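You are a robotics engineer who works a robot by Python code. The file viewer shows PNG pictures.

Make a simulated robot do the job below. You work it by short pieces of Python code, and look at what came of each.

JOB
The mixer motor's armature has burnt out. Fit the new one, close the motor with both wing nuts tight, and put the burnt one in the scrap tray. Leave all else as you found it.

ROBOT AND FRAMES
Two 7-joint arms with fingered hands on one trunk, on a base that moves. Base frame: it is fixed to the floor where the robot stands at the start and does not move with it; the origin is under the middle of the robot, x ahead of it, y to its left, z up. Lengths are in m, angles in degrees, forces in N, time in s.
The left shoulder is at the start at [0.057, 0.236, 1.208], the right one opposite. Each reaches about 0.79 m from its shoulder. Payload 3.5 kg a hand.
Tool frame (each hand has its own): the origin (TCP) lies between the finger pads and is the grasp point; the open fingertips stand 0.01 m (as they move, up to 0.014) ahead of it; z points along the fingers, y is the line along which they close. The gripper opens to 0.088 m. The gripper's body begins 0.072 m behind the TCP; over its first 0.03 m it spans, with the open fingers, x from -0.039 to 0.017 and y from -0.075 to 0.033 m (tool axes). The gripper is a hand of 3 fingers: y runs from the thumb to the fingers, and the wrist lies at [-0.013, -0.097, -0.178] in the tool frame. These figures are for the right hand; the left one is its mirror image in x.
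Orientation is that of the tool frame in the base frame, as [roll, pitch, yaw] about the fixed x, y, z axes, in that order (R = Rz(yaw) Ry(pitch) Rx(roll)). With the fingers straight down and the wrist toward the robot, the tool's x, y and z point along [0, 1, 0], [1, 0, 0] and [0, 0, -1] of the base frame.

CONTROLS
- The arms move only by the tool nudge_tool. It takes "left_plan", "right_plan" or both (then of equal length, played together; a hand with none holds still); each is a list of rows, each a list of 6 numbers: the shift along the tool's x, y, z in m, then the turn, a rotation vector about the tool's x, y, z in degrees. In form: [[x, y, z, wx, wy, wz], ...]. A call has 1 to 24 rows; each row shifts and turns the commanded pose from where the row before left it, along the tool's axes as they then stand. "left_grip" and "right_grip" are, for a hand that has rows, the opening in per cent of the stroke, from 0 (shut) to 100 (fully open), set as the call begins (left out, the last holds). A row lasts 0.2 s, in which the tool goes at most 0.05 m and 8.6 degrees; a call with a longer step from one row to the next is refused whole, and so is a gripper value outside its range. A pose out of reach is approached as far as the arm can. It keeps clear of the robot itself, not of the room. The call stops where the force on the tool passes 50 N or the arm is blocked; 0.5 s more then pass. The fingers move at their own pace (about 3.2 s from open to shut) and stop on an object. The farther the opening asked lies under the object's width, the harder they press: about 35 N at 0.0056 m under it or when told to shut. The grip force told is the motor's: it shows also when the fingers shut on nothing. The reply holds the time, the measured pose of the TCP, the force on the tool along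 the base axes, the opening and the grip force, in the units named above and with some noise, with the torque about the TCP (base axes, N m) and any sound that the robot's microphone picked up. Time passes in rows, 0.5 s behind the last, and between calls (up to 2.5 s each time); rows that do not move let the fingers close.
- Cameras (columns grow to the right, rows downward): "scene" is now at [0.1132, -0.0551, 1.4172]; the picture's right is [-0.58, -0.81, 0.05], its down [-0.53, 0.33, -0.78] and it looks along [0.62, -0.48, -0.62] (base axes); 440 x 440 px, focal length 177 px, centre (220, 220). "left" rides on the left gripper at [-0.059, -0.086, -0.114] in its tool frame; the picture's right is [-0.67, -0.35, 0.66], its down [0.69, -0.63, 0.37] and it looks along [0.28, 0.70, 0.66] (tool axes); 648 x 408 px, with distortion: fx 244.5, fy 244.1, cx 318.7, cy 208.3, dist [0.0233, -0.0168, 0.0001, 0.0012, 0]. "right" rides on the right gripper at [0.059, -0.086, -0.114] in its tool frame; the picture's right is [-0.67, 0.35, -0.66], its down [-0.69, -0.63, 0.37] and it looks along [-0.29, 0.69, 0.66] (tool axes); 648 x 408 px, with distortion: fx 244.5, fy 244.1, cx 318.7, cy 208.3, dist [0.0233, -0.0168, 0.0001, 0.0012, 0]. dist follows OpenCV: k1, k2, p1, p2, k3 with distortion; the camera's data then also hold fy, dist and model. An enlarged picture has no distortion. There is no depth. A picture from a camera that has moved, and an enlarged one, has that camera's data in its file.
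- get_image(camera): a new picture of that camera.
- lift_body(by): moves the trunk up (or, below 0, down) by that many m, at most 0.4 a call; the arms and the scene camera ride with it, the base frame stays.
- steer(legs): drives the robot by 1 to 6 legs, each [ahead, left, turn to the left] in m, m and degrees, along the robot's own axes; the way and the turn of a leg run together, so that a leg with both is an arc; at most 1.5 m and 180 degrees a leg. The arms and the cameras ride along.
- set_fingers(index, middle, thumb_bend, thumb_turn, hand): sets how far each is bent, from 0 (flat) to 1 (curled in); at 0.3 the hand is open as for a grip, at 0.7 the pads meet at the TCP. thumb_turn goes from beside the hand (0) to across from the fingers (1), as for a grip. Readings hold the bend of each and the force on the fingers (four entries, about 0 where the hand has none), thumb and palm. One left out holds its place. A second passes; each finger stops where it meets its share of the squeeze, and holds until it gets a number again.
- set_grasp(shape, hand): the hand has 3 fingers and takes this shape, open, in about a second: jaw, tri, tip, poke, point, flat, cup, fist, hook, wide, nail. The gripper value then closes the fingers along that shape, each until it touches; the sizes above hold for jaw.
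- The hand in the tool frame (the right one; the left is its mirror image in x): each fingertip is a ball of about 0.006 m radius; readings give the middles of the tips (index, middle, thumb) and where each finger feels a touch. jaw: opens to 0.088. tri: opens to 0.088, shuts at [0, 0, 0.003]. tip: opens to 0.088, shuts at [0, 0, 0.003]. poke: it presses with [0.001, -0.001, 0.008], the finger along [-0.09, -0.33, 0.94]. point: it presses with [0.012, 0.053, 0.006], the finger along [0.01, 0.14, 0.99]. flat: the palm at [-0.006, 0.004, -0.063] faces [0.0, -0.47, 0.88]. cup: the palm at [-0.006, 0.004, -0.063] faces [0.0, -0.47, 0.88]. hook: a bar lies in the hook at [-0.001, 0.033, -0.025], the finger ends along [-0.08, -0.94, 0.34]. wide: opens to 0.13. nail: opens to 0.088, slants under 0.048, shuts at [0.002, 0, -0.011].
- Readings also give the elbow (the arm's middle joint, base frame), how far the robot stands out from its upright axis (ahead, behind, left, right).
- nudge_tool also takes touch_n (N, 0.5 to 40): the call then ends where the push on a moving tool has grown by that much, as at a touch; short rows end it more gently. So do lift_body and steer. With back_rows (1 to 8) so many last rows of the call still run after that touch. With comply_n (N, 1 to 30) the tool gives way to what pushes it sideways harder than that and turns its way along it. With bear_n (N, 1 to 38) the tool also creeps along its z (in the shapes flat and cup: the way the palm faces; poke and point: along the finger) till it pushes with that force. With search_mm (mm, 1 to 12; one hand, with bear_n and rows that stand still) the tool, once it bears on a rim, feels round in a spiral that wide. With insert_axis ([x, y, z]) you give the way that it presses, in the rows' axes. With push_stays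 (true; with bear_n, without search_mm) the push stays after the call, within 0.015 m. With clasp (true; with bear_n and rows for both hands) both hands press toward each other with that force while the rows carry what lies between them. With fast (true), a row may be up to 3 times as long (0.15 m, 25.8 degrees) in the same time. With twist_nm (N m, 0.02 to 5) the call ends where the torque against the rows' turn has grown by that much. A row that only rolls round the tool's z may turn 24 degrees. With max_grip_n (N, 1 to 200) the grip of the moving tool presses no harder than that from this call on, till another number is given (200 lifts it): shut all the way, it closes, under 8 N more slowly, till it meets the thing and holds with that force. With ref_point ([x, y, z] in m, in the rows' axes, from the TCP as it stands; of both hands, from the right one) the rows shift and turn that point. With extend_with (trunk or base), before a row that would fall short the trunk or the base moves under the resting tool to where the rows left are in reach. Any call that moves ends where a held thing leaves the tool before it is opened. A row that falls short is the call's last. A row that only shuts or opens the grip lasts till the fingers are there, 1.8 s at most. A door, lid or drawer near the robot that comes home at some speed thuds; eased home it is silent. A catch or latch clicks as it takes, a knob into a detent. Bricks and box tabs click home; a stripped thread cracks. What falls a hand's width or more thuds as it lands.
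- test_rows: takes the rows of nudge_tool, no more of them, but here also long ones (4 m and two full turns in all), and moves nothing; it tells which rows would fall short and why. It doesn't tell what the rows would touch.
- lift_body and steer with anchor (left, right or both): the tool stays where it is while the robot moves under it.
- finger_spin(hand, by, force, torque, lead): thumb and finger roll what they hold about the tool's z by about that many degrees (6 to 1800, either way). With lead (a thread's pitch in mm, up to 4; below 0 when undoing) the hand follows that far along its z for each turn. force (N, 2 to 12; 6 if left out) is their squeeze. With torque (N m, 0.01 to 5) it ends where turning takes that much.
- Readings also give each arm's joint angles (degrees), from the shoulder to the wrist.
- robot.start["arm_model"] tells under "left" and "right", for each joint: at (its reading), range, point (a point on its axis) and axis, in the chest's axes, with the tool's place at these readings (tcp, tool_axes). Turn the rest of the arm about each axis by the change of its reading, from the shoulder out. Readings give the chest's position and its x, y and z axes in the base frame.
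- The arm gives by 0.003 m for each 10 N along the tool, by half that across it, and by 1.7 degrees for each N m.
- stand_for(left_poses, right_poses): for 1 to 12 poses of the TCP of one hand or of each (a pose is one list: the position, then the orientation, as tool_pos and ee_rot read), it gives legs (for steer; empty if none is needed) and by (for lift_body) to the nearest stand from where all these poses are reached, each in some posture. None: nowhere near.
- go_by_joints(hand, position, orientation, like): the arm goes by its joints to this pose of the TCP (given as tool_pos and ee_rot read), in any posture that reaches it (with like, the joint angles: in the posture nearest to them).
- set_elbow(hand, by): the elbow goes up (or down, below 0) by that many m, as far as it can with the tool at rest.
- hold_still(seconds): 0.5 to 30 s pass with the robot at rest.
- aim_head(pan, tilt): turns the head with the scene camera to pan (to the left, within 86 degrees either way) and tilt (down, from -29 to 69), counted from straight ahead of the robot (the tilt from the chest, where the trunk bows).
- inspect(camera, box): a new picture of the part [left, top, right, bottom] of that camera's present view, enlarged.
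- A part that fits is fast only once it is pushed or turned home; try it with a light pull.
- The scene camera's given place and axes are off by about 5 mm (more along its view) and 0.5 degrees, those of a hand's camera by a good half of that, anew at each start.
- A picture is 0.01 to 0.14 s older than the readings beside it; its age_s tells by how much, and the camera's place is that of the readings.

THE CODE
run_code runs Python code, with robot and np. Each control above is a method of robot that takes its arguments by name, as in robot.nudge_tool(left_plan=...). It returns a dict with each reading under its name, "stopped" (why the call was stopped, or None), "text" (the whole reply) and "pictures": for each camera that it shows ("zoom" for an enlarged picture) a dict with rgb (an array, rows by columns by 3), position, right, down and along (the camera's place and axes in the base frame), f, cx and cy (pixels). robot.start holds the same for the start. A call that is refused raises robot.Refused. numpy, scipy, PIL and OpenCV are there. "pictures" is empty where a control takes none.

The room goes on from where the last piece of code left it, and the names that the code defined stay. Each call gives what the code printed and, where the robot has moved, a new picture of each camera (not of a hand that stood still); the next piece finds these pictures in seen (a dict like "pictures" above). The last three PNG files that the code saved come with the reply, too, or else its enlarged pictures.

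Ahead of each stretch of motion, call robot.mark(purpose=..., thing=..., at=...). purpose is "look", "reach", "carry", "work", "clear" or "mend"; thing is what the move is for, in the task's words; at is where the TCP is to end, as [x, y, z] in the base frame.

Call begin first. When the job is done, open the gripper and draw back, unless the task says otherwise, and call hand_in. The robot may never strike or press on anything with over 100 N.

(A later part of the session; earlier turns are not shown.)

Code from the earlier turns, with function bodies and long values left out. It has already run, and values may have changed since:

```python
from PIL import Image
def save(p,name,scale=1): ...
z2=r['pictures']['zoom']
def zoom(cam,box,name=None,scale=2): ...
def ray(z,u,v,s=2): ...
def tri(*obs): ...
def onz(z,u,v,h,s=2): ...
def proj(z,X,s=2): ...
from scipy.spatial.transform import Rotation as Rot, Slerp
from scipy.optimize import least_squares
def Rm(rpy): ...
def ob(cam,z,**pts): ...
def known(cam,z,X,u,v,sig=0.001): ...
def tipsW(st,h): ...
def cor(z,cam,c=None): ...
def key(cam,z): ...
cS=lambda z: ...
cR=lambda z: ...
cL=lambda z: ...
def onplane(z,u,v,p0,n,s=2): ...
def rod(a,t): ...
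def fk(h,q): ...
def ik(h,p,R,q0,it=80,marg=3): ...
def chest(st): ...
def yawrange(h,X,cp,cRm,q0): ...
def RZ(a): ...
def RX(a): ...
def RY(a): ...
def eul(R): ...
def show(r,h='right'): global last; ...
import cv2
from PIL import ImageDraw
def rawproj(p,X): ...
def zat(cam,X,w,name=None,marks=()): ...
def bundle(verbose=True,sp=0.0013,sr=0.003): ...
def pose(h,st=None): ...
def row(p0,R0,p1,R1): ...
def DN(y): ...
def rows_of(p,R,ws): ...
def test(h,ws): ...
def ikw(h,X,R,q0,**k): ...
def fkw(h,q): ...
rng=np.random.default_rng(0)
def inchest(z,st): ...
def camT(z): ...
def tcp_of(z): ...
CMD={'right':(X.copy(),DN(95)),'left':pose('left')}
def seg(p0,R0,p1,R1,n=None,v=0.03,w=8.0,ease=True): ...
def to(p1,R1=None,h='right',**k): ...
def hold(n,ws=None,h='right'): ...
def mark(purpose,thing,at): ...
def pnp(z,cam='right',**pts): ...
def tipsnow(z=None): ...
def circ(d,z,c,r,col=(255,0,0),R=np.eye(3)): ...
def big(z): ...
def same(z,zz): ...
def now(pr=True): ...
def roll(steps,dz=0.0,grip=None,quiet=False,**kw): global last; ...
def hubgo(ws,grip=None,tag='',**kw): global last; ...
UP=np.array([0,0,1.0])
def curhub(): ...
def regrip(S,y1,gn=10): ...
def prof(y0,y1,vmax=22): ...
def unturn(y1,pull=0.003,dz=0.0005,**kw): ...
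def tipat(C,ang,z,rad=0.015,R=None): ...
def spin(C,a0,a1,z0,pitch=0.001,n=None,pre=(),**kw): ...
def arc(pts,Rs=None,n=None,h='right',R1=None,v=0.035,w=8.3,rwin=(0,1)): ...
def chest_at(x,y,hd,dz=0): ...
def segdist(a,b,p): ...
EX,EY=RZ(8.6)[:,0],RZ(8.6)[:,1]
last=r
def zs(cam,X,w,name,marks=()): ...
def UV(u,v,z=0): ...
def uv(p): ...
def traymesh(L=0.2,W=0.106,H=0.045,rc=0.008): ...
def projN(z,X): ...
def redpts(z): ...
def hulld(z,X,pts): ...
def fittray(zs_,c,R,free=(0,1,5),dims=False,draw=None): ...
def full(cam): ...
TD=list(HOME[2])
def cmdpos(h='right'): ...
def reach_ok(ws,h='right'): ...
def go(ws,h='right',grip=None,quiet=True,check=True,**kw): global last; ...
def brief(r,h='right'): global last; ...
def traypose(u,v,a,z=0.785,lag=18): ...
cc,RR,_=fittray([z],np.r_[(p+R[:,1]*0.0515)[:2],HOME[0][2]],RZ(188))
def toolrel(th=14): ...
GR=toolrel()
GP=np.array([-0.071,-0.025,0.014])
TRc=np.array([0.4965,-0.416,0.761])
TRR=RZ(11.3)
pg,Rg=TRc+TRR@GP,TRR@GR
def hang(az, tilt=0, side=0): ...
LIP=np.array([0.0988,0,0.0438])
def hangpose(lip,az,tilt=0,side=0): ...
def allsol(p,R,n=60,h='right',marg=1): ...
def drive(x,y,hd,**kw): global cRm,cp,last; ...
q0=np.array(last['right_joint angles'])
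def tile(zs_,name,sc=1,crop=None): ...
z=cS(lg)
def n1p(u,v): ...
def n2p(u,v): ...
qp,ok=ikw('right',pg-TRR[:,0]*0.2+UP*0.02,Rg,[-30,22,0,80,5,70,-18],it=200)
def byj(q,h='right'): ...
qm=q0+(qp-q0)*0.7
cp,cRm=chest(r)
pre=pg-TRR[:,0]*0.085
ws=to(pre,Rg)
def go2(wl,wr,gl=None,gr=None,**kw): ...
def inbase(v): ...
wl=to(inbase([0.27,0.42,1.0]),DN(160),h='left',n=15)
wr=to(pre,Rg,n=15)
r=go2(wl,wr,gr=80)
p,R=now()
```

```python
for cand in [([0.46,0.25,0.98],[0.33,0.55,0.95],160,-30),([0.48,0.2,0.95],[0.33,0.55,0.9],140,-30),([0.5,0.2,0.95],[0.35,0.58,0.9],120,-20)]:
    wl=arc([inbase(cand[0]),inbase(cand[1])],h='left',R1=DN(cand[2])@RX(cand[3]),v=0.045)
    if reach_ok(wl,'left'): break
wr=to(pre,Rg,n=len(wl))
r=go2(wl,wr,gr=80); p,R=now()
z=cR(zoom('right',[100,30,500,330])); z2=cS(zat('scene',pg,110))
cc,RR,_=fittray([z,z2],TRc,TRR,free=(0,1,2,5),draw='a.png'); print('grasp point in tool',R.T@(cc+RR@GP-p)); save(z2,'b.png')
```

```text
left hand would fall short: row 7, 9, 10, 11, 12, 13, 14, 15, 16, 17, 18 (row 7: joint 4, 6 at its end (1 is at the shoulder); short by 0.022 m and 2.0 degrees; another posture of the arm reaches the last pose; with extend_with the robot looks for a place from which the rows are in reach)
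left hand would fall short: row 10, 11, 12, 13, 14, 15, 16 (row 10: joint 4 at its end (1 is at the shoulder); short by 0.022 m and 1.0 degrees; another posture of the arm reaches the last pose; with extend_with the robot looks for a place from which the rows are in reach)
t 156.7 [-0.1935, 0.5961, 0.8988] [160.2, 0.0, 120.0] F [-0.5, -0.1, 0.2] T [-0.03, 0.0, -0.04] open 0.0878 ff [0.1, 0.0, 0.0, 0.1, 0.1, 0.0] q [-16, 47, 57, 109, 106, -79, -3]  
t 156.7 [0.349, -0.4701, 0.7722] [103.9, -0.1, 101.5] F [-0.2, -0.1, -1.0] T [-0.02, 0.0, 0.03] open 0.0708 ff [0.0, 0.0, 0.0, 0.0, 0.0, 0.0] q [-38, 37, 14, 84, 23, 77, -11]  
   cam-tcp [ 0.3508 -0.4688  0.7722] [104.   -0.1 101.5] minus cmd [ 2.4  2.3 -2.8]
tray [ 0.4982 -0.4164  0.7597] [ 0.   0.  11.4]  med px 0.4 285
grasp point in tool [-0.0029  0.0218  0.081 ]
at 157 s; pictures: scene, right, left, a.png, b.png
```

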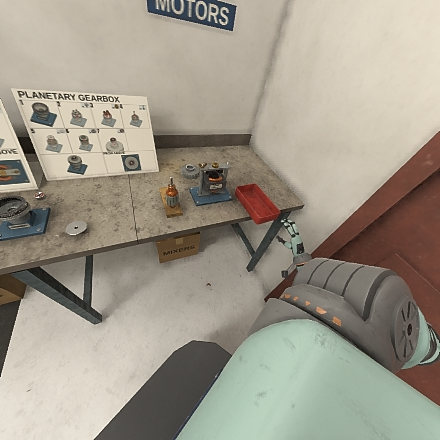

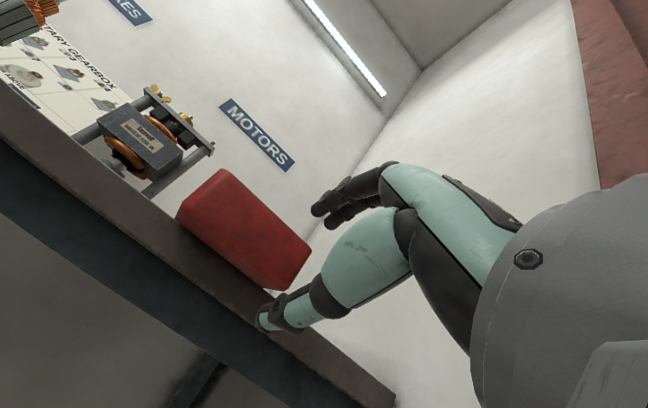

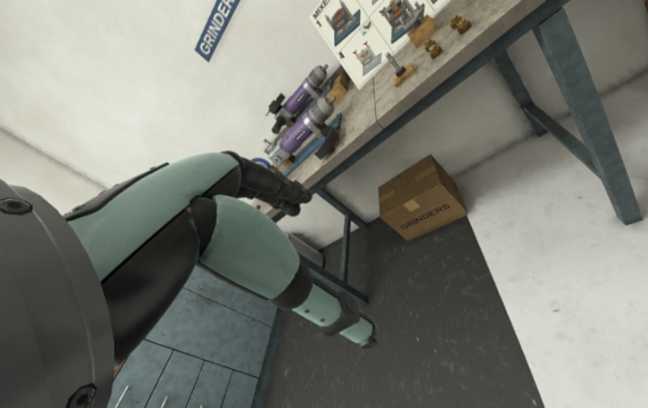

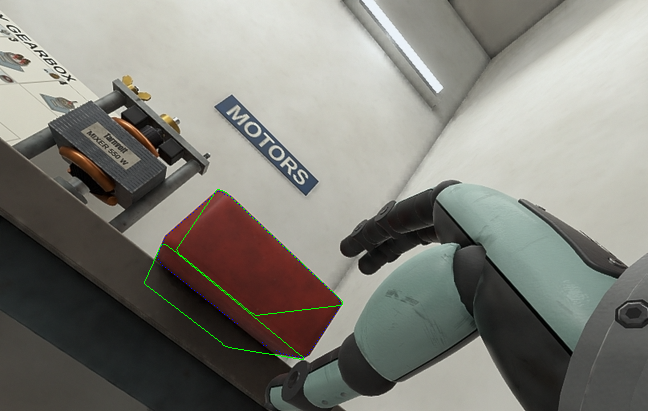

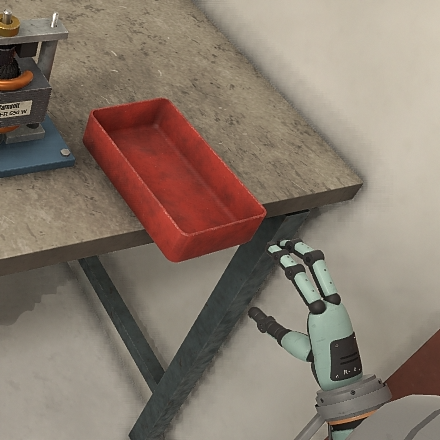

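```python
TRc=np.array([0.498,-0.4164,0.7605]); TRR=RZ(11.4)
pg=TRc+TRR@GP-[0.002,0.002,-0.0025]
r=go(arc([pg-TRR[:,0]*0.06+UP*0.007,pg+UP*0.006],v=0.016),grip=78)
assert max(r['right_finger forces'])<1
r=go(to(pg,n=6)+[(pg,Rg)]*6,grip=0,max_grip_n=25); print(r['right_fingertips'],r['right_bend'],r['right_grip_force'])
def trayinhand(draw=None,scene=True,guess=None):
    global GP,GR
    p,R=now(False); Rt=R@GR.T; c=p-Rt@GP
    zz=[cR(zoom('right',[20,50,460,330]))]+([cS(zat('scene',c,110))] if scene else [])
    cc,RR,_=fittray(zz,c,Rt,free=(0,1,2,3,4,5),draw='tmp.jpg')
    gp,gr=RR.T@(p-cc),RR.T@R; print('   GP',gp,'tray turn from nominal (tray axes)',Rot.from_matrix(toolrel()@gr.T).as_rotvec(degrees=True).round(1))
    if draw: tile([Image.open('tmp.jpg')]+zz[1:],draw)
    return gp,gr
gp,gr=trayinhand('a.png')
```

```text
t 158.6 [0.4314, -0.4551, 0.7822] [103.9, -0.1, 101.5] F [0.3, -0.6, -0.6] T [-0.03, 0.0, -0.01] open 0.07 ff [0.1, 0.0, 0.0, 0.0, 0.0, 0.1] q [-27, 42, 14, 79, 29, 68, -9]  
t 164.3 [0.4312, -0.4556, 0.7772] [104.2, -0.3, 101.5] F [-0.18, -0.22, 0.06] T [0.12, 0.15, -0.02] open 0.0102 ff [29.3, 8.3, 0.1, 0.0, 38.0, 0.1] q [-27, 42, 14, 78, 28, 68, -9] [[0.0105, 0.0161, -0.0384], [-0.0119, -0.0063, 0.0041], [0.0006, -0.025, -0.023]] 
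[[0.0089, 0.0007, 0.0014], [-0.0078, -0.0033, -0.0019], [-0.0003, -0.0197, 0.0006]] [0.72, 0.75, 0.6, 1.0] 25.0
tray [ 0.4936 -0.4117  0.7711] [-5.3 -9.4 14.5]  med px 0.49 279
   GP [-0.0681 -0.0267  0.0125] tray turn from nominal (tray axes) [ -5.3 -10.    2.5]
at 164 s; pictures: scene, right, a.png
```

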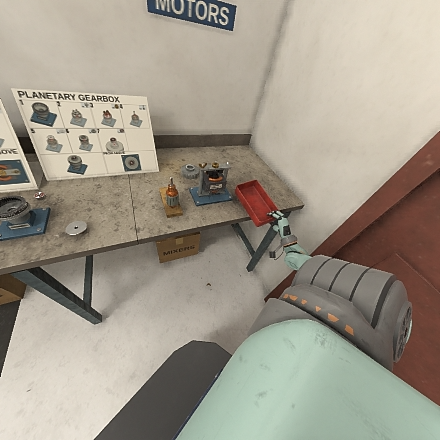

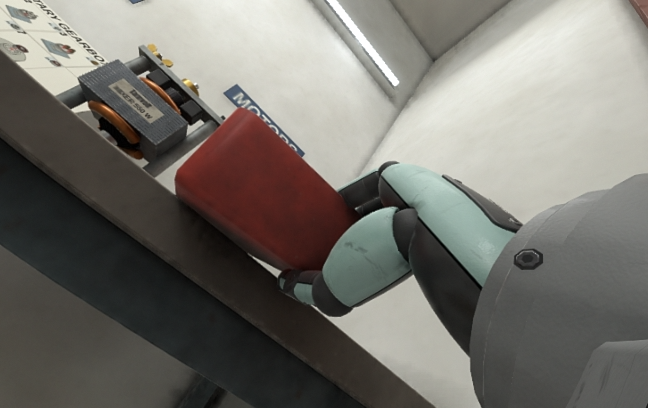

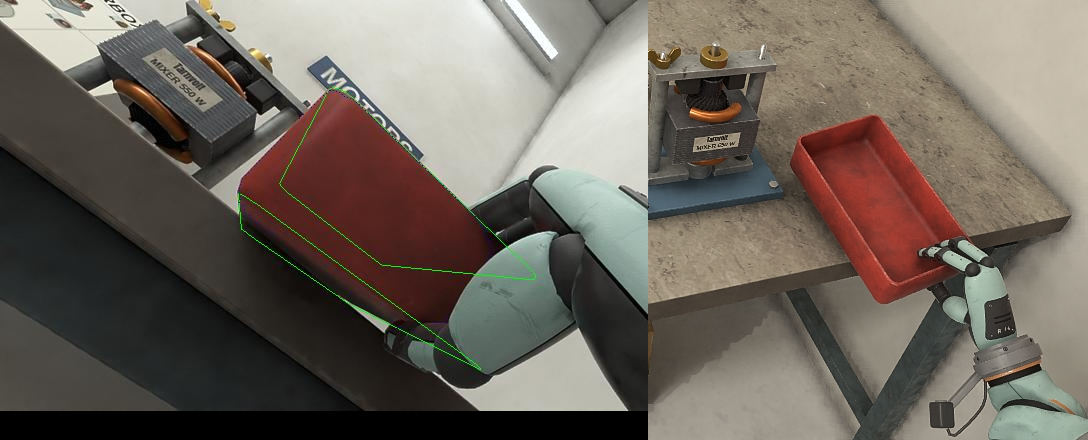

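```python
GP,GR=gp,gr
r=go(to(pg+UP*0.035,n=4))
r=robot.hold_still(seconds=2); brief(r); print(r['right_fingertips'])
GP,GR=trayinhand()
r=robot.hold_still(seconds=5); brief(r); print(r['right_fingertips'])
GP,GR=trayinhand()
save(zat('scene',pg+UP*0.04,50),'a.png')
```

```text
t 165.4 [0.4315, -0.456, 0.8114] [104.5, 0.1, 101.4] F [-0.6, -0.4, -3.2] T [-0.15, 0.17, 0.01] open 0.0103 ff [27.4, 6.6, 0.0, 0.0, 36.7, 0.0] q [-32, 43, 18, 86, 33, 62, -9] [[0.0077, 0.0171, -0.0381], [-0.0121, -0.0092, 0.0032], [0.0009, -0.0256, -0.0232]] 
t 167.4 [0.4321, -0.4579, 0.8111] [104.3, 0.0, 101.4] F [0.03, 0.03, -3.8] T [-0.15, 0.22, 0.04] open 0.0105 ff [27.4, 6.7, 0.0, 0.1, 36.6, 0.1] q [-31, 43, 18, 86, 33, 63, -9] [[0.0075, 0.0175, -0.038], [-0.0123, -0.01, 0.0014], [0.0008, -0.0249, -0.0229]] 
[[0.0042, 0.0023, 0.0016], [-0.0075, -0.0066, -0.0042], [0.0006, -0.0196, 0.001]]
tray [ 0.4931 -0.411   0.804 ] [-3.5 -7.8 15.8]  med px 0.34 278
   GP [-0.0688 -0.0271  0.0134] tray turn from nominal (tray axes) [-3.2 -8.3  4. ]
t 172.4 [0.4321, -0.4579, 0.8111] [104.3, 0.0, 101.3] F [-0.14, 0.08, -3.5] T [-0.18, 0.19, -0.01] open 0.0109 ff [26.8, 6.9, 0.0, 0.1, 36.2, 0.0] q [-31, 43, 18, 86, 33, 63, -9] [[0.0068, 0.0166, -0.0384], [-0.0124, -0.0092, 0.0019], [0.0007, -0.025, -0.0228]] 
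[[0.0042, 0.0023, 0.0016], [-0.0075, -0.0066, -0.0042], [-0.0005, -0.0196, 0.0012]]
tray [ 0.4913 -0.4061  0.8077] [ -5.  -10.7  19.6]  med px 0.9 296
   GP [-0.0702 -0.028   0.0129] tray turn from nominal (tray axes) [ -4.2 -11.4   7.6]
at 172 s; pictures: scene, right, a.png
```

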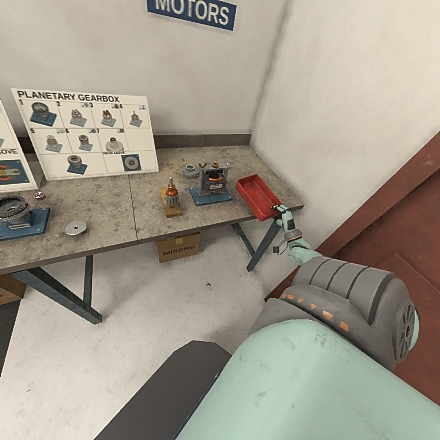

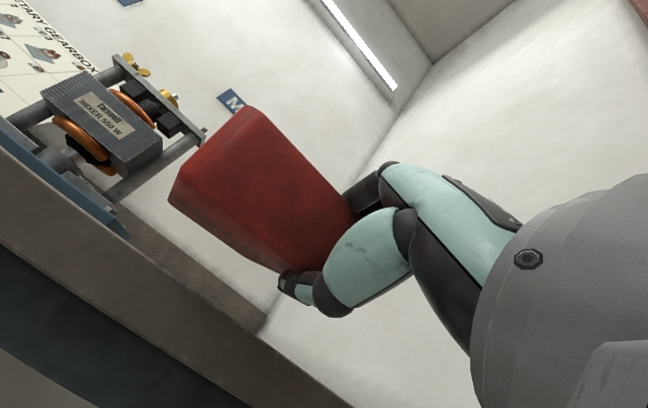

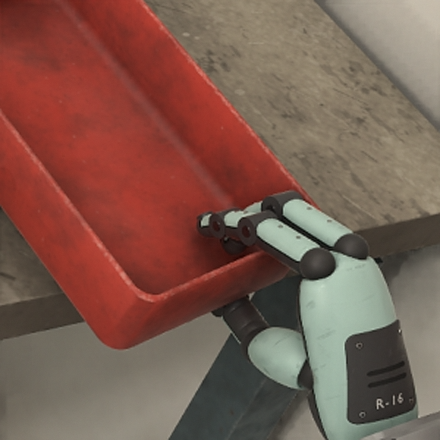

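```python
za=zoom('right',[140,80,400,320]); r=robot.hold_still(seconds=6); brief(r); zb_=zoom('right',[140,80,400,320])
pa,pb=redpts(za),redpts(zb_)
from scipy.spatial import cKDTree
ha=cv2.convexHull(pa.astype(np.float32)); d=np.array([cv2.pointPolygonTest(ha,(float(x),float(y)),True) for x,y in pb]); print('contour shift px',np.percentile(d,[5,25,50,75,95]),za['f'])
def fittray2(zs_,c,R,draw=None):
    pts=[redpts(z) for z in zs_]; k=len(zs_)-1
    def res(x):
        X=c+x[:3]+traymesh(*TD)@(Rot.from_rotvec(x[3:6]).as_matrix()@R).T
        off=np.r_[np.zeros(3),x[6:]].reshape(-1,3)
        return np.concatenate([hulld(z,X+o,p) for z,p,o in zip(zs_,pts,off)]+[x[:6]*20]+[np.repeat(x[6:],8)*300])
    x=np.zeros(6+3*k)
    for fs in (4,1.5,0.7): s=least_squares(res,x,loss='cauchy',f_scale=fs,x_scale=0.01); x=s.x
    cc,RR=c+x[:3],Rot.from_rotvec(x[3:6]).as_matrix()@R
    print('   fit med px',np.median(np.abs(s.fun)).round(2),[len(p) for p in pts],'cam offs mm',(x[6:]*1000).round(1))
    if draw:
        ims=[]
        for z,o,pp in zip(zs_,np.r_[np.zeros(3),x[6:]].reshape(-1,3),pts):
            im=Image.fromarray(z['rgb']); d=ImageDraw.Draw(im); q=projN(z,cc+o+traymesh(*TD)@RR.T)
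            for j in (0,2): d.line([tuple(v) for v in np.r_[q[j::3],q[j:j+1]]],fill=(0,255,0))
            ims.append(im)
        tile(ims,draw)
    return cc,RR
def trayinhand(draw=None,scene=110,box=(20,50,460,330)):
    global GP,GR
    p,R=now(False); Rt=R@GR.T; c=p-Rt@GP
    zz=[cR(zoom('right',box))]+([cS(zat('scene',c,scene))] if scene else [])
    cc,RR=fittray2(zz,c,Rt,draw)
    GP,GR=RR.T@(p-cc),RR.T@R; print('   GP',GP,'tray turn from nominal',Rot.from_matrix(toolrel()@GR.T).as_rotvec(degrees=True).round(1))
    return cc,RR
GP,GR=gp,gr
cc,RR=trayinhand('a.png')
```

```text
t 178.4 [0.4321, -0.4579, 0.8111] [104.3, 0.0, 101.4] F [0.04, 0.03, -3.46] T [-0.16, 0.18, 0.03] open 0.0109 ff [26.8, 6.7, 0.0, 0.0, 36.1, 0.0] q [-31, 43, 18, 86, 33, 63, -9] [[0.0065, 0.0174, -0.0378], [-0.0117, -0.0091, 0.0024], [0.0009, -0.0257, -0.0226]] 
contour shift px [-0.2774  0.      0.325   0.643   1.9584] 419.7
   fit med px 0.41 [133, 158] cam offs mm [ -1.1 -10.1 -14.8]
   GP [-0.0794 -0.0281  0.0072] tray turn from nominal [ -5.  -10.    6.7]
at 178 s; pictures: scene, a.png
```

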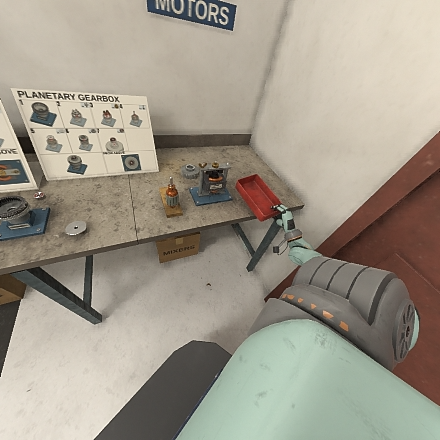

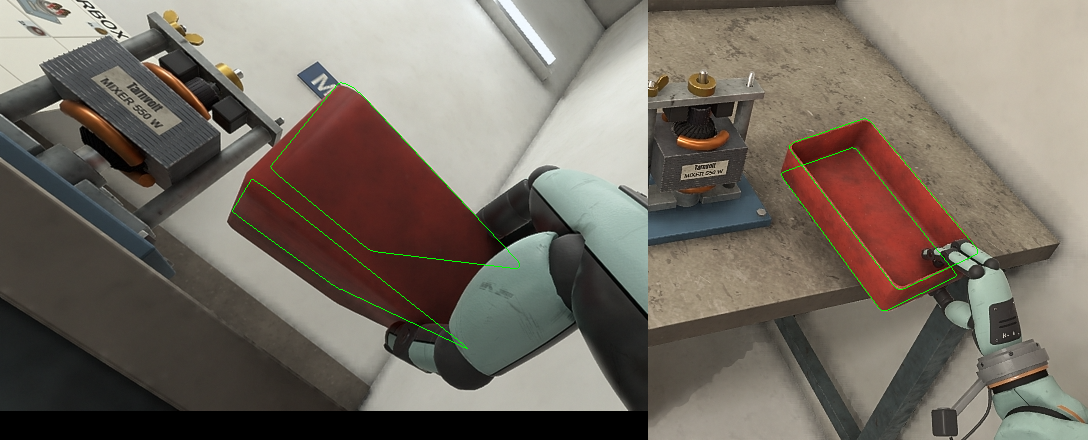

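```python
def fittray2(zs_,c,R,draw=None,starts=6):
    pts=[redpts(z) for z in zs_]; k=len(zs_)-1
    def res(x,fs):
        X=c+x[:3]+traymesh(*TD)@(Rot.from_rotvec(x[3:6]).as_matrix()@R).T
        off=np.r_[np.zeros(3),x[6:]].reshape(-1,3)
        d=np.concatenate([hulld(z,X+o,p) for z,p,o in zip(zs_,pts,off)])
        return np.r_[np.sign(d)*fs*np.sqrt(np.log1p((d/fs)**2)),x[:6]*20,x[6:]*1500]
    best=None
    for i in range(starts):
        x=np.r_[rng.normal(0,1,6)*[.003,.003,.003,.04,.04,.04]*(i>0),np.zeros(3*k)]
        for fs in (4,1): s=least_squares(res,x,args=(fs,),x_scale=0.01,max_nfev=40); x=s.x
        if best is None or s.cost<best.cost: best=s
    x=best.x; cc,RR=c+x[:3],Rot.from_rotvec(x[3:6]).as_matrix()@R
    print('   fit med px',np.median(np.abs(best.fun)).round(2),[len(p) for p in pts],'cam offs mm',(x[6:]*1000).round(1))
    if draw:
        ims=[]
        for z,o,pp in zip(zs_,np.r_[np.zeros(3),x[6:]].reshape(-1,3),pts):
            im=Image.fromarray(z['rgb']); d=ImageDraw.Draw(im); q=projN(z,cc+o+traymesh(*TD)@RR.T)
            for j in (0,2): d.line([tuple(v) for v in np.r_[q[j::3],q[j:j+1]]],fill=(0,255,0))
            ims.append(im)
        tile(ims,draw)
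    return cc,RR
GP,GR=gp,gr
cc,RR=trayinhand()
ph,Rh=hangpose([0.502,-0.617,0],-81.4); print('floor wrist',uv(ph+Rh@[-0.013,-0.097,-0.178]),'tcp',uv(ph))
p1,R1=hangpose([0.16,-0.42,0.30],0); print(p1,eul(R1))
w1=to(CMD['right'][0]-EX*0.14+UP*0.0,v=0.03); print(reach_ok(w1+[(p1,R1)]))
```

```text
fit med px 0.36 [128, 157] cam offs mm [-0.7 -0.6 -1.5]
   GP [-0.0704 -0.0273  0.0122] tray turn from nominal [-4.3 -7.9  5. ]
floor wrist [ 0.384  -0.6298  0.3709] tcp [ 0.3768 -0.6535  0.1692]
[ 0.1284 -0.4473  0.4692] [-158.25142598504047, 5.276564360289549, 86.02603621340884]
True
at 178 s; pictures: scene, 359_zoom.png, 361_zoom.png
```

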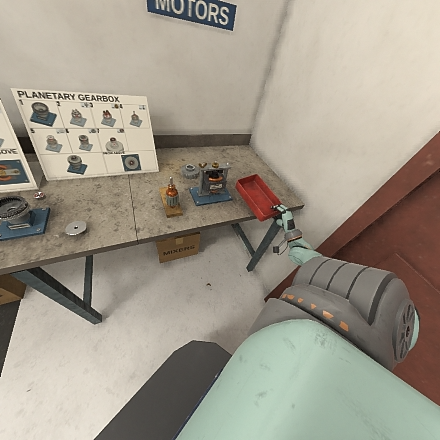

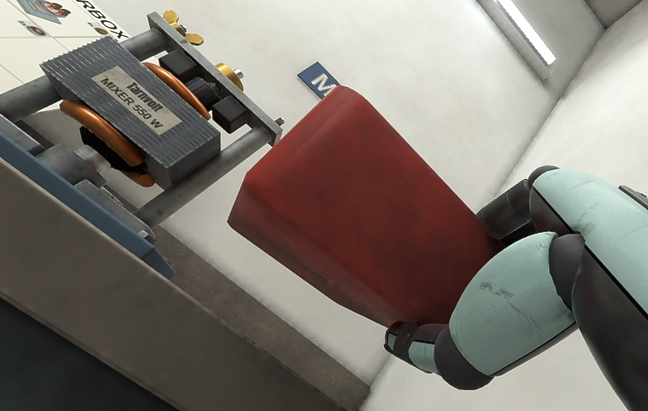

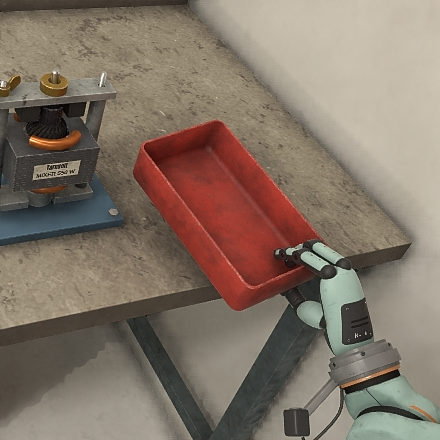

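```python
mark('mend','fallen wing nut',[0.44,-0.22,0.17])
p1,R1=hangpose([0.2,-0.40,0.30],-5)
p0,R0=CMD['right']
ws=arc([p0-EX*0.19+EY*0.02,p1],R1=R1,rwin=(0.3,1),v=0.033,w=7); print(len(ws))
for p,R in ws[::3]:
    Rt=R@GR.T; X=p-Rt@GP+traymesh(*TD)@Rt.T; k=np.argmax(X@EX); print(uv(X[k]).round(3),end=' ')
print()
r=go(ws[:24]); 
assert r['stopped'] is None
r=robot.lift_body(by=-0.165); brief(r); brief(r,'left'); cp,cRm=chest(r); print(cp,r['trunk travel left (down, up)'],r['chest axes'],r['stands out'],r['robot x, y, heading'])
CMD['right']=pose('right'); CMD['left']=pose('left')
print(fkw('right',r['right_joint angles'])[2])
```

```text
27
[ 0.518 -0.511  0.826] [ 0.475 -0.507  0.826] [ 0.418 -0.501  0.826] [ 0.351 -0.496  0.804] [ 0.326 -0.494  0.722] [ 0.296 -0.401  0.595] [ 0.256 -0.397  0.481] [ 0.21  -0.388  0.391] [ 0.17  -0.377  0.332] 
t 184.3 [0.1745, -0.4283, 0.5026] [-168.1, 3.2, 82.5] F [-0.5, -0.5, -2.8] T [-0.04, 0.06, 0.02] open 0.0108 ff [26.6, 10.8, 0.1, 0.1, 37.2, 0.0] q [-31, 4, 30, 97, 38, -46, 11] [[0.0067, 0.0175, -0.0393], [-0.0118, -0.0083, 0.0016], [0.0006, -0.0247, -0.0232]] 
t 186.9 [0.1745, -0.4289, 0.3406] [-167.8, 3.4, 82.5] F [-0.3, 0.5, -3.2] T [-0.05, 0.01, 0.02] open 0.0115 ff [24.8, 10.4, 0.0, 0.1, 34.5, 0.0] q [-36, 15, 20, 104, 38, -30, 25] [[0.0057, 0.0177, -0.0382], [-0.0091, -0.009, 0.0021], [0.002, -0.0243, -0.0235]] 
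t 186.9 [-0.1976, 0.5982, 0.7364] [159.9, 0.0, 120.2] F [-0.1, -0.3, -0.5] T [-0.03, 0.04, 0.0] open 0.0878 ff [0.0, 0.0, 0.0, 0.0, 0.1, 0.0] q [-33, 45, 75, 114, 127, -64, -16]  
[-0.0649 -0.0107  0.8836] [0.0, 0.455] [[0.7145, 0.4732, -0.5153], [-0.5523, 0.8336, -0.0002], [0.4295, 0.2848, 0.857]] [0.411, 0.253, 0.657, 0.524] [-0.1651, -0.079, 33.6]
[[ 0.057  -0.1358  0.8655]
 [ 0.0869 -0.1955  0.8746]
 [ 0.0286 -0.2557  0.8407]
 [-0.0891 -0.4011  0.7393]
 [-0.033  -0.4215  0.6643]
 [ 0.1153 -0.4228  0.5386]
 [ 0.138  -0.4286  0.4888]]
at 187 s; pictures: scene, right, left
```

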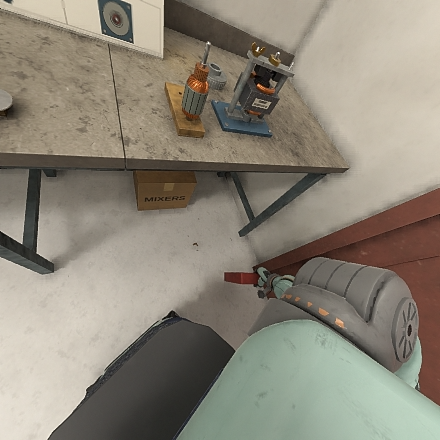

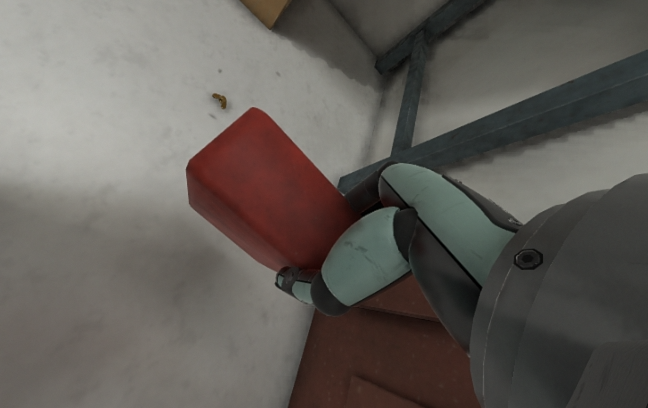

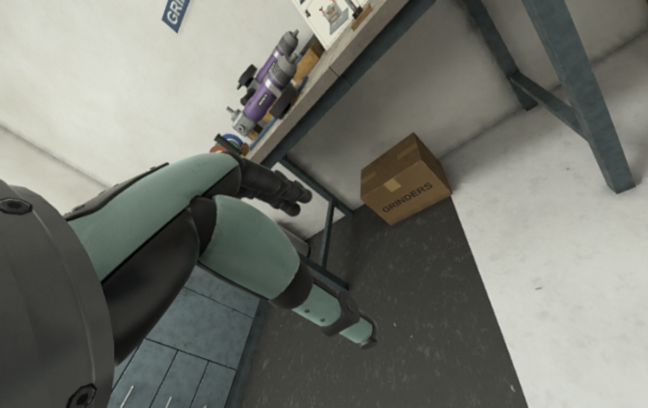

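```python
def asif(ws,x,y,hd):
    x0,y0,h0=last['robot x, y, heading']; D=RZ(h0-hd)
    return [(np.array([x0,y0,0])+D@(p-[x,y,0]),D@R) for p,R in ws]
AZ=-81.4
def lippose(u,v,z,tilt=2,side=0,az=AZ): return hangpose(UV(u-0.024,v,z),az,tilt,side)
for bu,bv,hd in ((-0.03,-0.28,33.6),(-0.02,-0.27,25),(0.0,-0.25,20)):
    B=UV(bu,bv)
    ws=asif([lippose(0.416,-0.36,0.10,az=-50),lippose(0.416,-0.30,0.06),lippose(0.416,-0.30,0.0)]+[lippose(0.427,v,0) for v in (-0.4,-0.5,-0.6,-0.69)],B[0],B[1],hd)
    print(B,hd,reach_ok(ws))
    q=np.array(last['right_joint angles']); pr=CMD['right']
    for i,w in enumerate(ws):
        for s in seg(*pr,*w): q,ok=ikw('right',*s,q,marg=1)
        pr=w; pts=fkw('right',q)[2]; x0,y0,h0=last['robot x, y, heading']; e=B+RZ(hd-h0)@(pts[3]-[x0,y0,0])
        if i in (2,4,6): print('   ',ok,q.round(),uv(e).round(2))
```

```text
[ 0.0122 -0.2813  0.    ] 33.6 True
    True [ 28. -10.  11.  58.  -2. -77. 149.] [ 0.19 -0.37  0.57]
    True [ 16.   2.  23.  67.  13. -72. 124.] [ 0.17 -0.46  0.57]
    True [ 15.  20.  32.  45.  30. -56.  96.] [ 0.22 -0.55  0.59]
[ 0.0206 -0.27    0.    ] 25 True
    True [ 32. -11.   4.  52.  -4. -76. 151.] [ 0.2  -0.38  0.57]
    True [ 20.   1.  17.  66.  10. -73. 125.] [ 0.17 -0.47  0.56]
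    True [ 19.  20.  27.  48.  26. -59.  99.] [ 0.21 -0.56  0.58]
[ 0.0374 -0.2472  0.    ] 20 True
    True [ 30. -12.  -1.  53.  -5. -76. 151.] [ 0.2  -0.37  0.57]
    True [ 19.   2.  12.  66.   9. -73. 124.] [ 0.17 -0.47  0.56]
    True [ 20.  20.  22.  49.  26. -59.  99.] [ 0.21 -0.56  0.58]
at 187 s; pictures: scene
```

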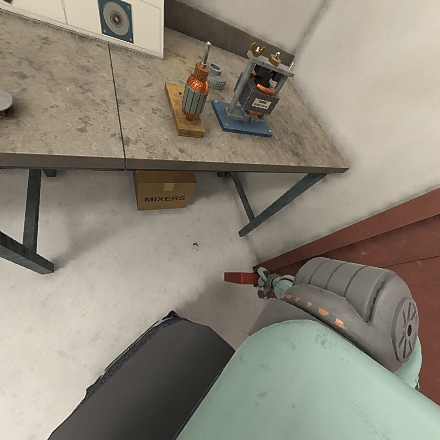

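```python
B=UV(-0.03,-0.28)
w=asif([lippose(0.416,-0.29,0.06)],B[0],B[1],33.6)[0]
r=go(to(*w,w=7)); assert r['stopped'] is None
r=drive(B[0],B[1],33.6)
r=robot.aim_head(pan=-50,tilt=50); last=r
cc,RR=trayinhand('a.png',scene=90); print('lip',uv(cc+RR@LIP),'axes',[uv(RR[:,i]).round(3) for i in range(3)])
```

```text
t 191.4 [0.2214, -0.0051, 0.2297] [-156.1, 5.6, 4.9] F [0.2, -0.2, -3.9] T [-0.03, 0.08, -0.01] open 0.0114 ff [23.5, 12.3, 0.0, 0.0, 34.9, 0.0] q [21, 0, -11, 79, 21, -100, 168] [[0.0062, 0.0169, -0.0395], [-0.012, -0.0078, 0.0017], [0.0001, -0.0239, -0.0236]] 
t 194.1 [0.3989, -0.2054, 0.2296] [-156.3, 5.3, 5.2] F [0.2, 0.2, -3.5] T [0.02, 0.06, -0.01] open 0.0114 ff [23.4, 12.1, 0.0, 0.0, 34.9, 0.0] q [22, 2, -14, 79, 23, -100, 170] [[0.0069, 0.0177, -0.0389], [-0.0117, -0.008, 0.0016], [0.0008, -0.0245, -0.0226]] 
   base [0.006, -0.2814, 33.7] [0.474, 0.256, 0.659, 0.299]
   fit med px 0.36 [122, 31] cam offs mm [0.5 0.4 0. ]
   GP [-0.0703 -0.0254  0.0111] tray turn from nominal [ -2.2 -10.9   2.3]
lip [ 0.3802 -0.2983  0.0593] axes [array([-0.051, -0.014, -0.999]), array([ 0.998, -0.028, -0.051]), array([-0.027, -1.   ,  0.015])]
at 195 s; pictures: scene, right, left, a.png
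```

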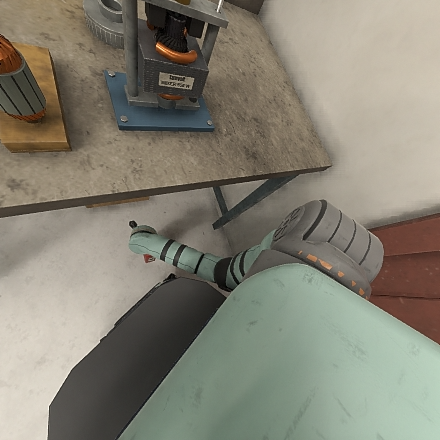

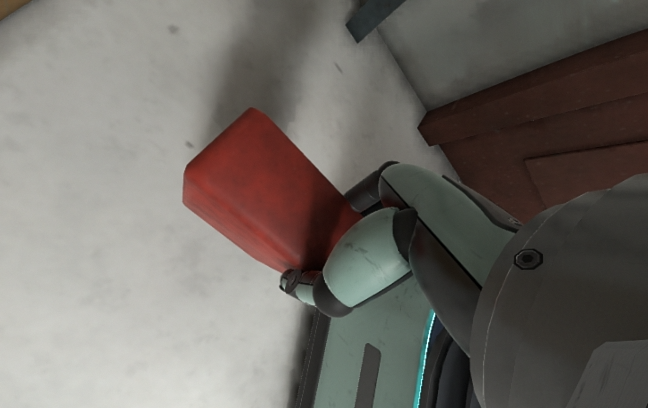

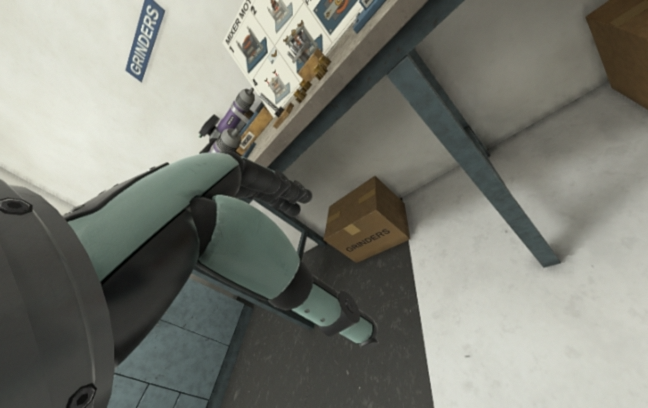

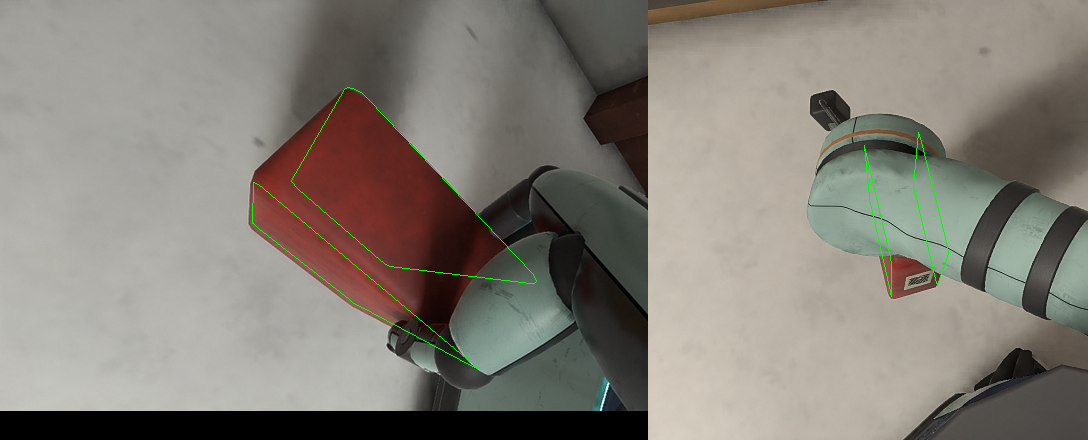

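```python
z=cR(zoom('right',[300,0,420,80],'b.png',1))
r0=robot.hold_still(seconds=0.5); F0=np.array(r0['right_mean force']); T0=np.array(r0['right_torque'])
r=go(to(*lippose(0.416,-0.305,0.016),n=5))
r=go([lippose(0.416,-0.305,0.016-0.0015*i) for i in range(1,20)],touch_n=4); p,R=now()
Rt=R@GR.T; print('lip',uv(p+Rt@(LIP-GP)))
def meanFT(n=3):
    rs=[robot.hold_still(seconds=0.5) for _ in range(n)]
    return np.mean([x['right_mean force'] for x in rs],0),np.mean([x['right_torque'] for x in rs],0)
Fm,Tm=meanFT(1); print('dF',uv(Fm-F0),'dT',uv(Tm-T0))
```

```text
t 197.8 [0.4032, -0.2212, 0.1864] [-153.1, 2.7, 6.8] F [-0.7, 0.0, -4.4] T [-0.06, 0.09, -0.03] open 0.0111 ff [22.5, 12.2, 0.0, 0.0, 33.4, 0.0] q [23, 6, -17, 69, 20, -82, 165] [[0.0083, 0.0166, -0.039], [-0.0118, -0.0078, 0.0019], [-0.0004, -0.0251, -0.023]] 
t 200.8 [0.4039, -0.2206, 0.1716] [-153.1, 2.7, 6.8] F [0.0, -0.4, -2.3] T [-0.03, 0.06, -0.03] open 0.0119 ff [22.5, 12.3, 0.0, 0.0, 34.0, 0.1] q [25, 6, -17, 64, 19, -78, 164] [[0.0067, 0.0179, -0.039], [-0.0126, -0.0084, 0.0024], [0.0009, -0.0235, -0.0225]] ["stopped in row 13 (right hand): the force on the tool changed by as much as was asked; the commanded pose now lies on the row's line, as far along as the tool got"]
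   cam-tcp [ 0.4063 -0.2209  0.1713] [-153.1    2.8    6.8] minus cmd [ 2.4 -0.3 -0.3]
lip [ 0.3934 -0.3058  0.0011]
dF [-0.1075 -0.1759  0.87  ] dT [ 0.0069 -0.0213  0.01  ]
at 201 s; pictures: scene, right, b.png
```

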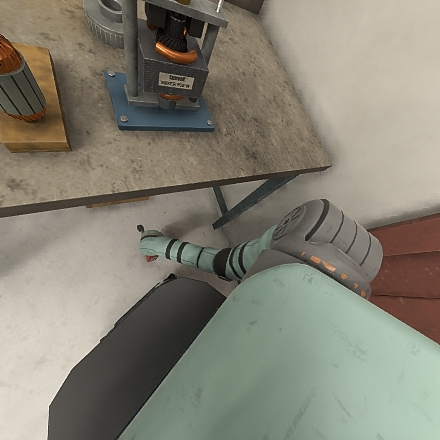

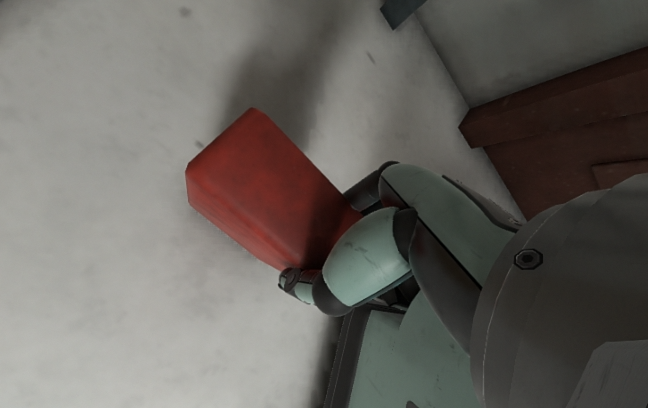

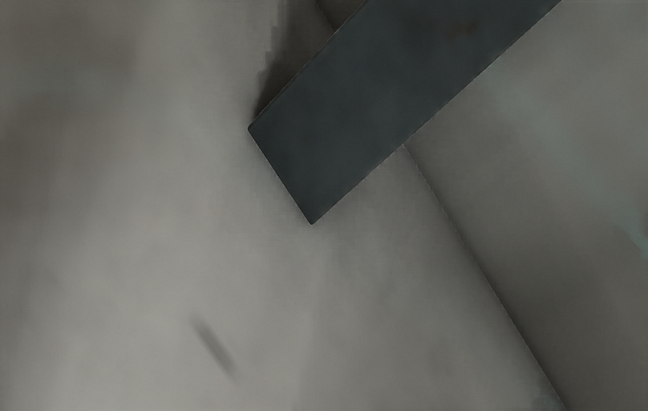

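```python
print('leg',uv(onz(z,248,128,0,1)),uv(onz(z,312,225,0,1)))
ws=[lippose(0.414+0.011*s,-0.305-0.285*s,0.0035) for s in np.linspace(0,1,25)[1:]]
r=go(ws); p,R=now(); Rt=R@GR.T; print('lip',uv(p+Rt@(LIP-GP)))
z=zat('scene',UV(0.42,-0.62,0.05),80); save(z,'a.png')
```

```text
leg [ 0.4462 -0.6904  0.    ] [ 0.4066 -0.6903  0.    ]
t 206.6 [0.4545, -0.5021, 0.1739] [-153.1, 2.4, 6.7] F [0.6, -0.3, -3.6] T [-0.01, 0.08, 0.0] open 0.012 ff [25.0, 12.9, 0.0, 0.0, 36.9, 0.0] q [7, 29, -6, 65, 39, -55, 132] [[0.0065, 0.0182, -0.0392], [-0.0131, -0.0085, 0.0014], [0.0013, -0.0238, -0.0231]] 
   cam-tcp [ 0.4563 -0.5029  0.1739] [-153.1    2.5    6.7] minus cmd [ 0.7 -2.2  0.3]
lip [ 0.4014 -0.5919  0.0037]
at 207 s; pictures: scene, right, a.png
```

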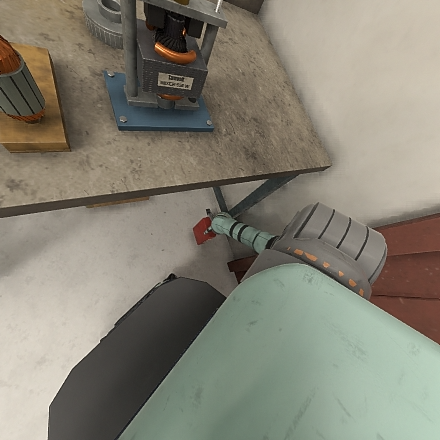

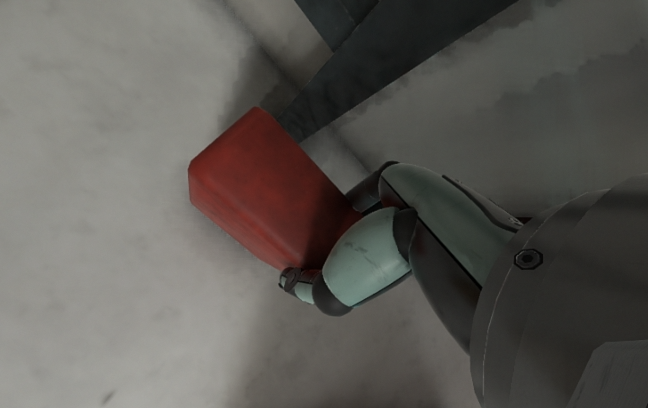

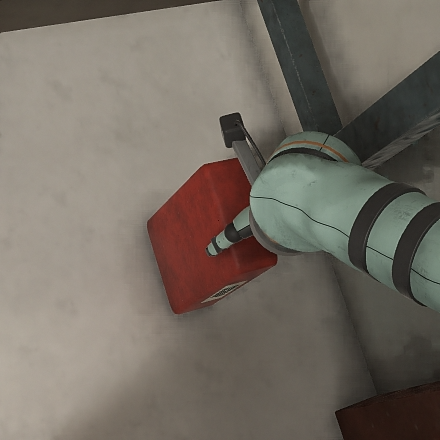

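```python
cc,RR=trayinhand(scene=80)
pf,Rf=lippose(0.427,-0.690,0,tilt=0); print('final wrist',uv(pf+Rf@[-0.013,-0.097,-0.178]),'flange',uv(pf+Rf@[-0.013,-0.055,-0.13]),'mcp',uv(pf+Rf@[0.006,0.029,-0.06]),'cam',uv(pf+Rf@[0.059,-0.086,-0.114]))
zc=cS(z); print('wrist now',uv(p+R@[-0.013,-0.097,-0.178]))
for px in [(252,200),(262,240),(270,158),(310,131),(345,145),(360,163)]: print(px,uv(onz(zc,*px,0.372,1)))
p0,R0=CMD['right']; piv=p0+UP*0.06
Q=Rot.from_rotvec(EX*np.radians(22)).as_matrix()
w=(piv+Q@(p0-piv),Q@R0); print('lip then',uv(w[0]+w[1]@GR.T@(LIP-GP)))
r=go(to(*w,n=6)); z=cR(zat('right',UV(0.42,-0.64,0),150,'b.png'))
```

```text
fit med px 0.36 [123, 75] cam offs mm [-1.4  0.9 -0.6]
   GP [-0.0708 -0.0251  0.0102] tray turn from nominal [ -0.5 -11.9   1.4]
final wrist [ 0.3699 -0.6466  0.3724] flange [ 0.3683 -0.6635  0.3109] mcp [ 0.3845 -0.7087  0.2108] cam [ 0.4405 -0.6291  0.3082]
wrist now [ 0.3721 -0.5595  0.3769]
(252, 200) [ 0.3762 -0.5133  0.372 ]
(262, 240) [ 0.3451 -0.5105  0.372 ]
(270, 158) [ 0.4044 -0.5391  0.372 ]
(310, 131) [ 0.4182 -0.5801  0.372 ]
(345, 145) [ 0.4007 -0.606   0.372 ]
(360, 163) [ 0.3836 -0.6134  0.372 ]
lip then [ 0.3965 -0.5058  0.0081]
t 208.4 [0.4507, -0.4806, 0.1786] [-131.3, 3.1, 7.9] F [-0.3, 0.1, -3.7] T [-0.09, 0.05, 0.04] open 0.0119 ff [24.9, 15.3, 0.0, 0.0, 38.4, 0.0] q [8, 32, -4, 54, 79, -46, 91] [[0.0047, 0.0173, -0.0401], [-0.0117, -0.0093, 0.0014], [-0.0003, -0.0248, -0.0228]]
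at 208 s; pictures: scene, right, b.png
```

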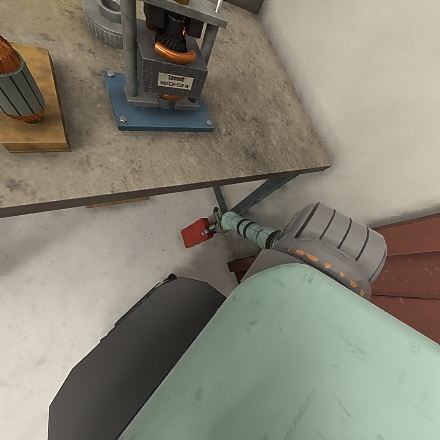

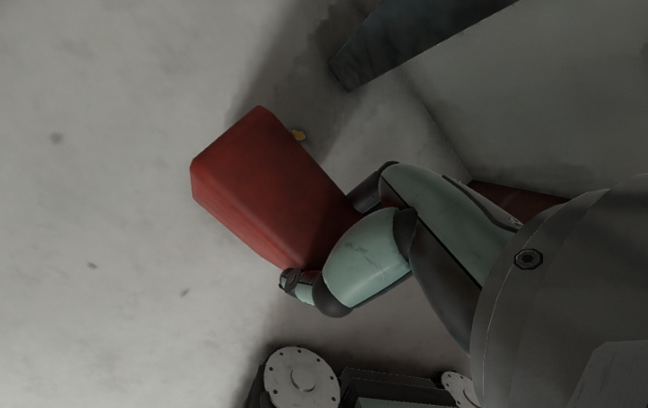

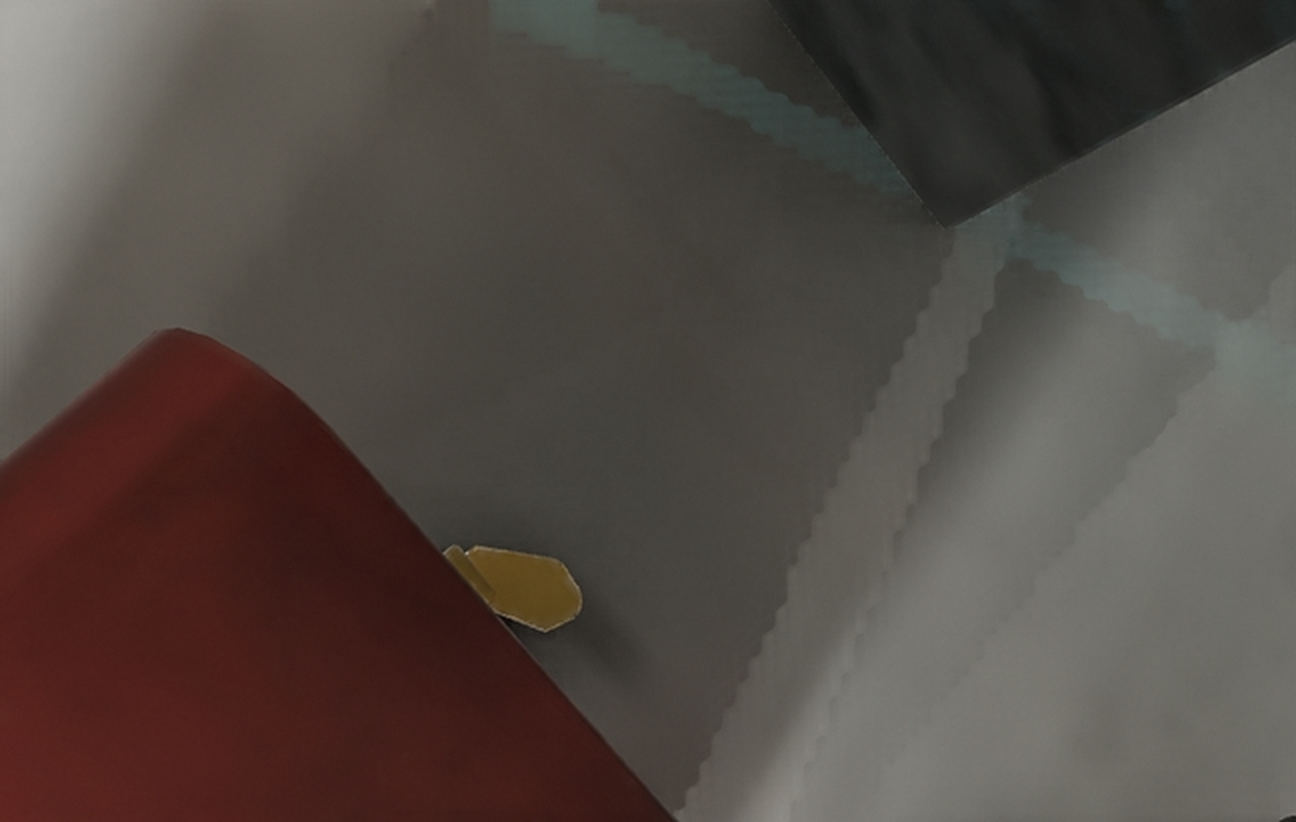

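```python
zA=z
print('leg corner',uv(onz(z,947,229,0)),'wing',uv(onz(z,582,600,0.002)),uv(onz(z,582,600,0.013)))
r=go(to(CMD['right'][0]+EY*0.035,n=4)); zB=cR(zat('right',UV(0.42,-0.61,0),80,'b.png'))
```

```text
leg corner [ 0.4086 -0.6892  0.    ] wing [ 0.4083 -0.6149  0.002 ] [ 0.4094 -0.6135  0.013 ]
t 209.6 [0.4458, -0.4458, 0.1777] [-131.1, 3.3, 7.9] F [0.1, -0.2, -3.7] T [-0.08, 0.09, 0.03] open 0.0122 ff [25.2, 15.9, 0.0, 0.1, 39.1, 0.1] q [8, 31, -8, 59, 73, -46, 100] [[0.0054, 0.017, -0.04], [-0.0124, -0.0081, 0.0006], [0.0001, -0.0247, -0.0233]]
at 210 s; pictures: scene, right, b.png
```

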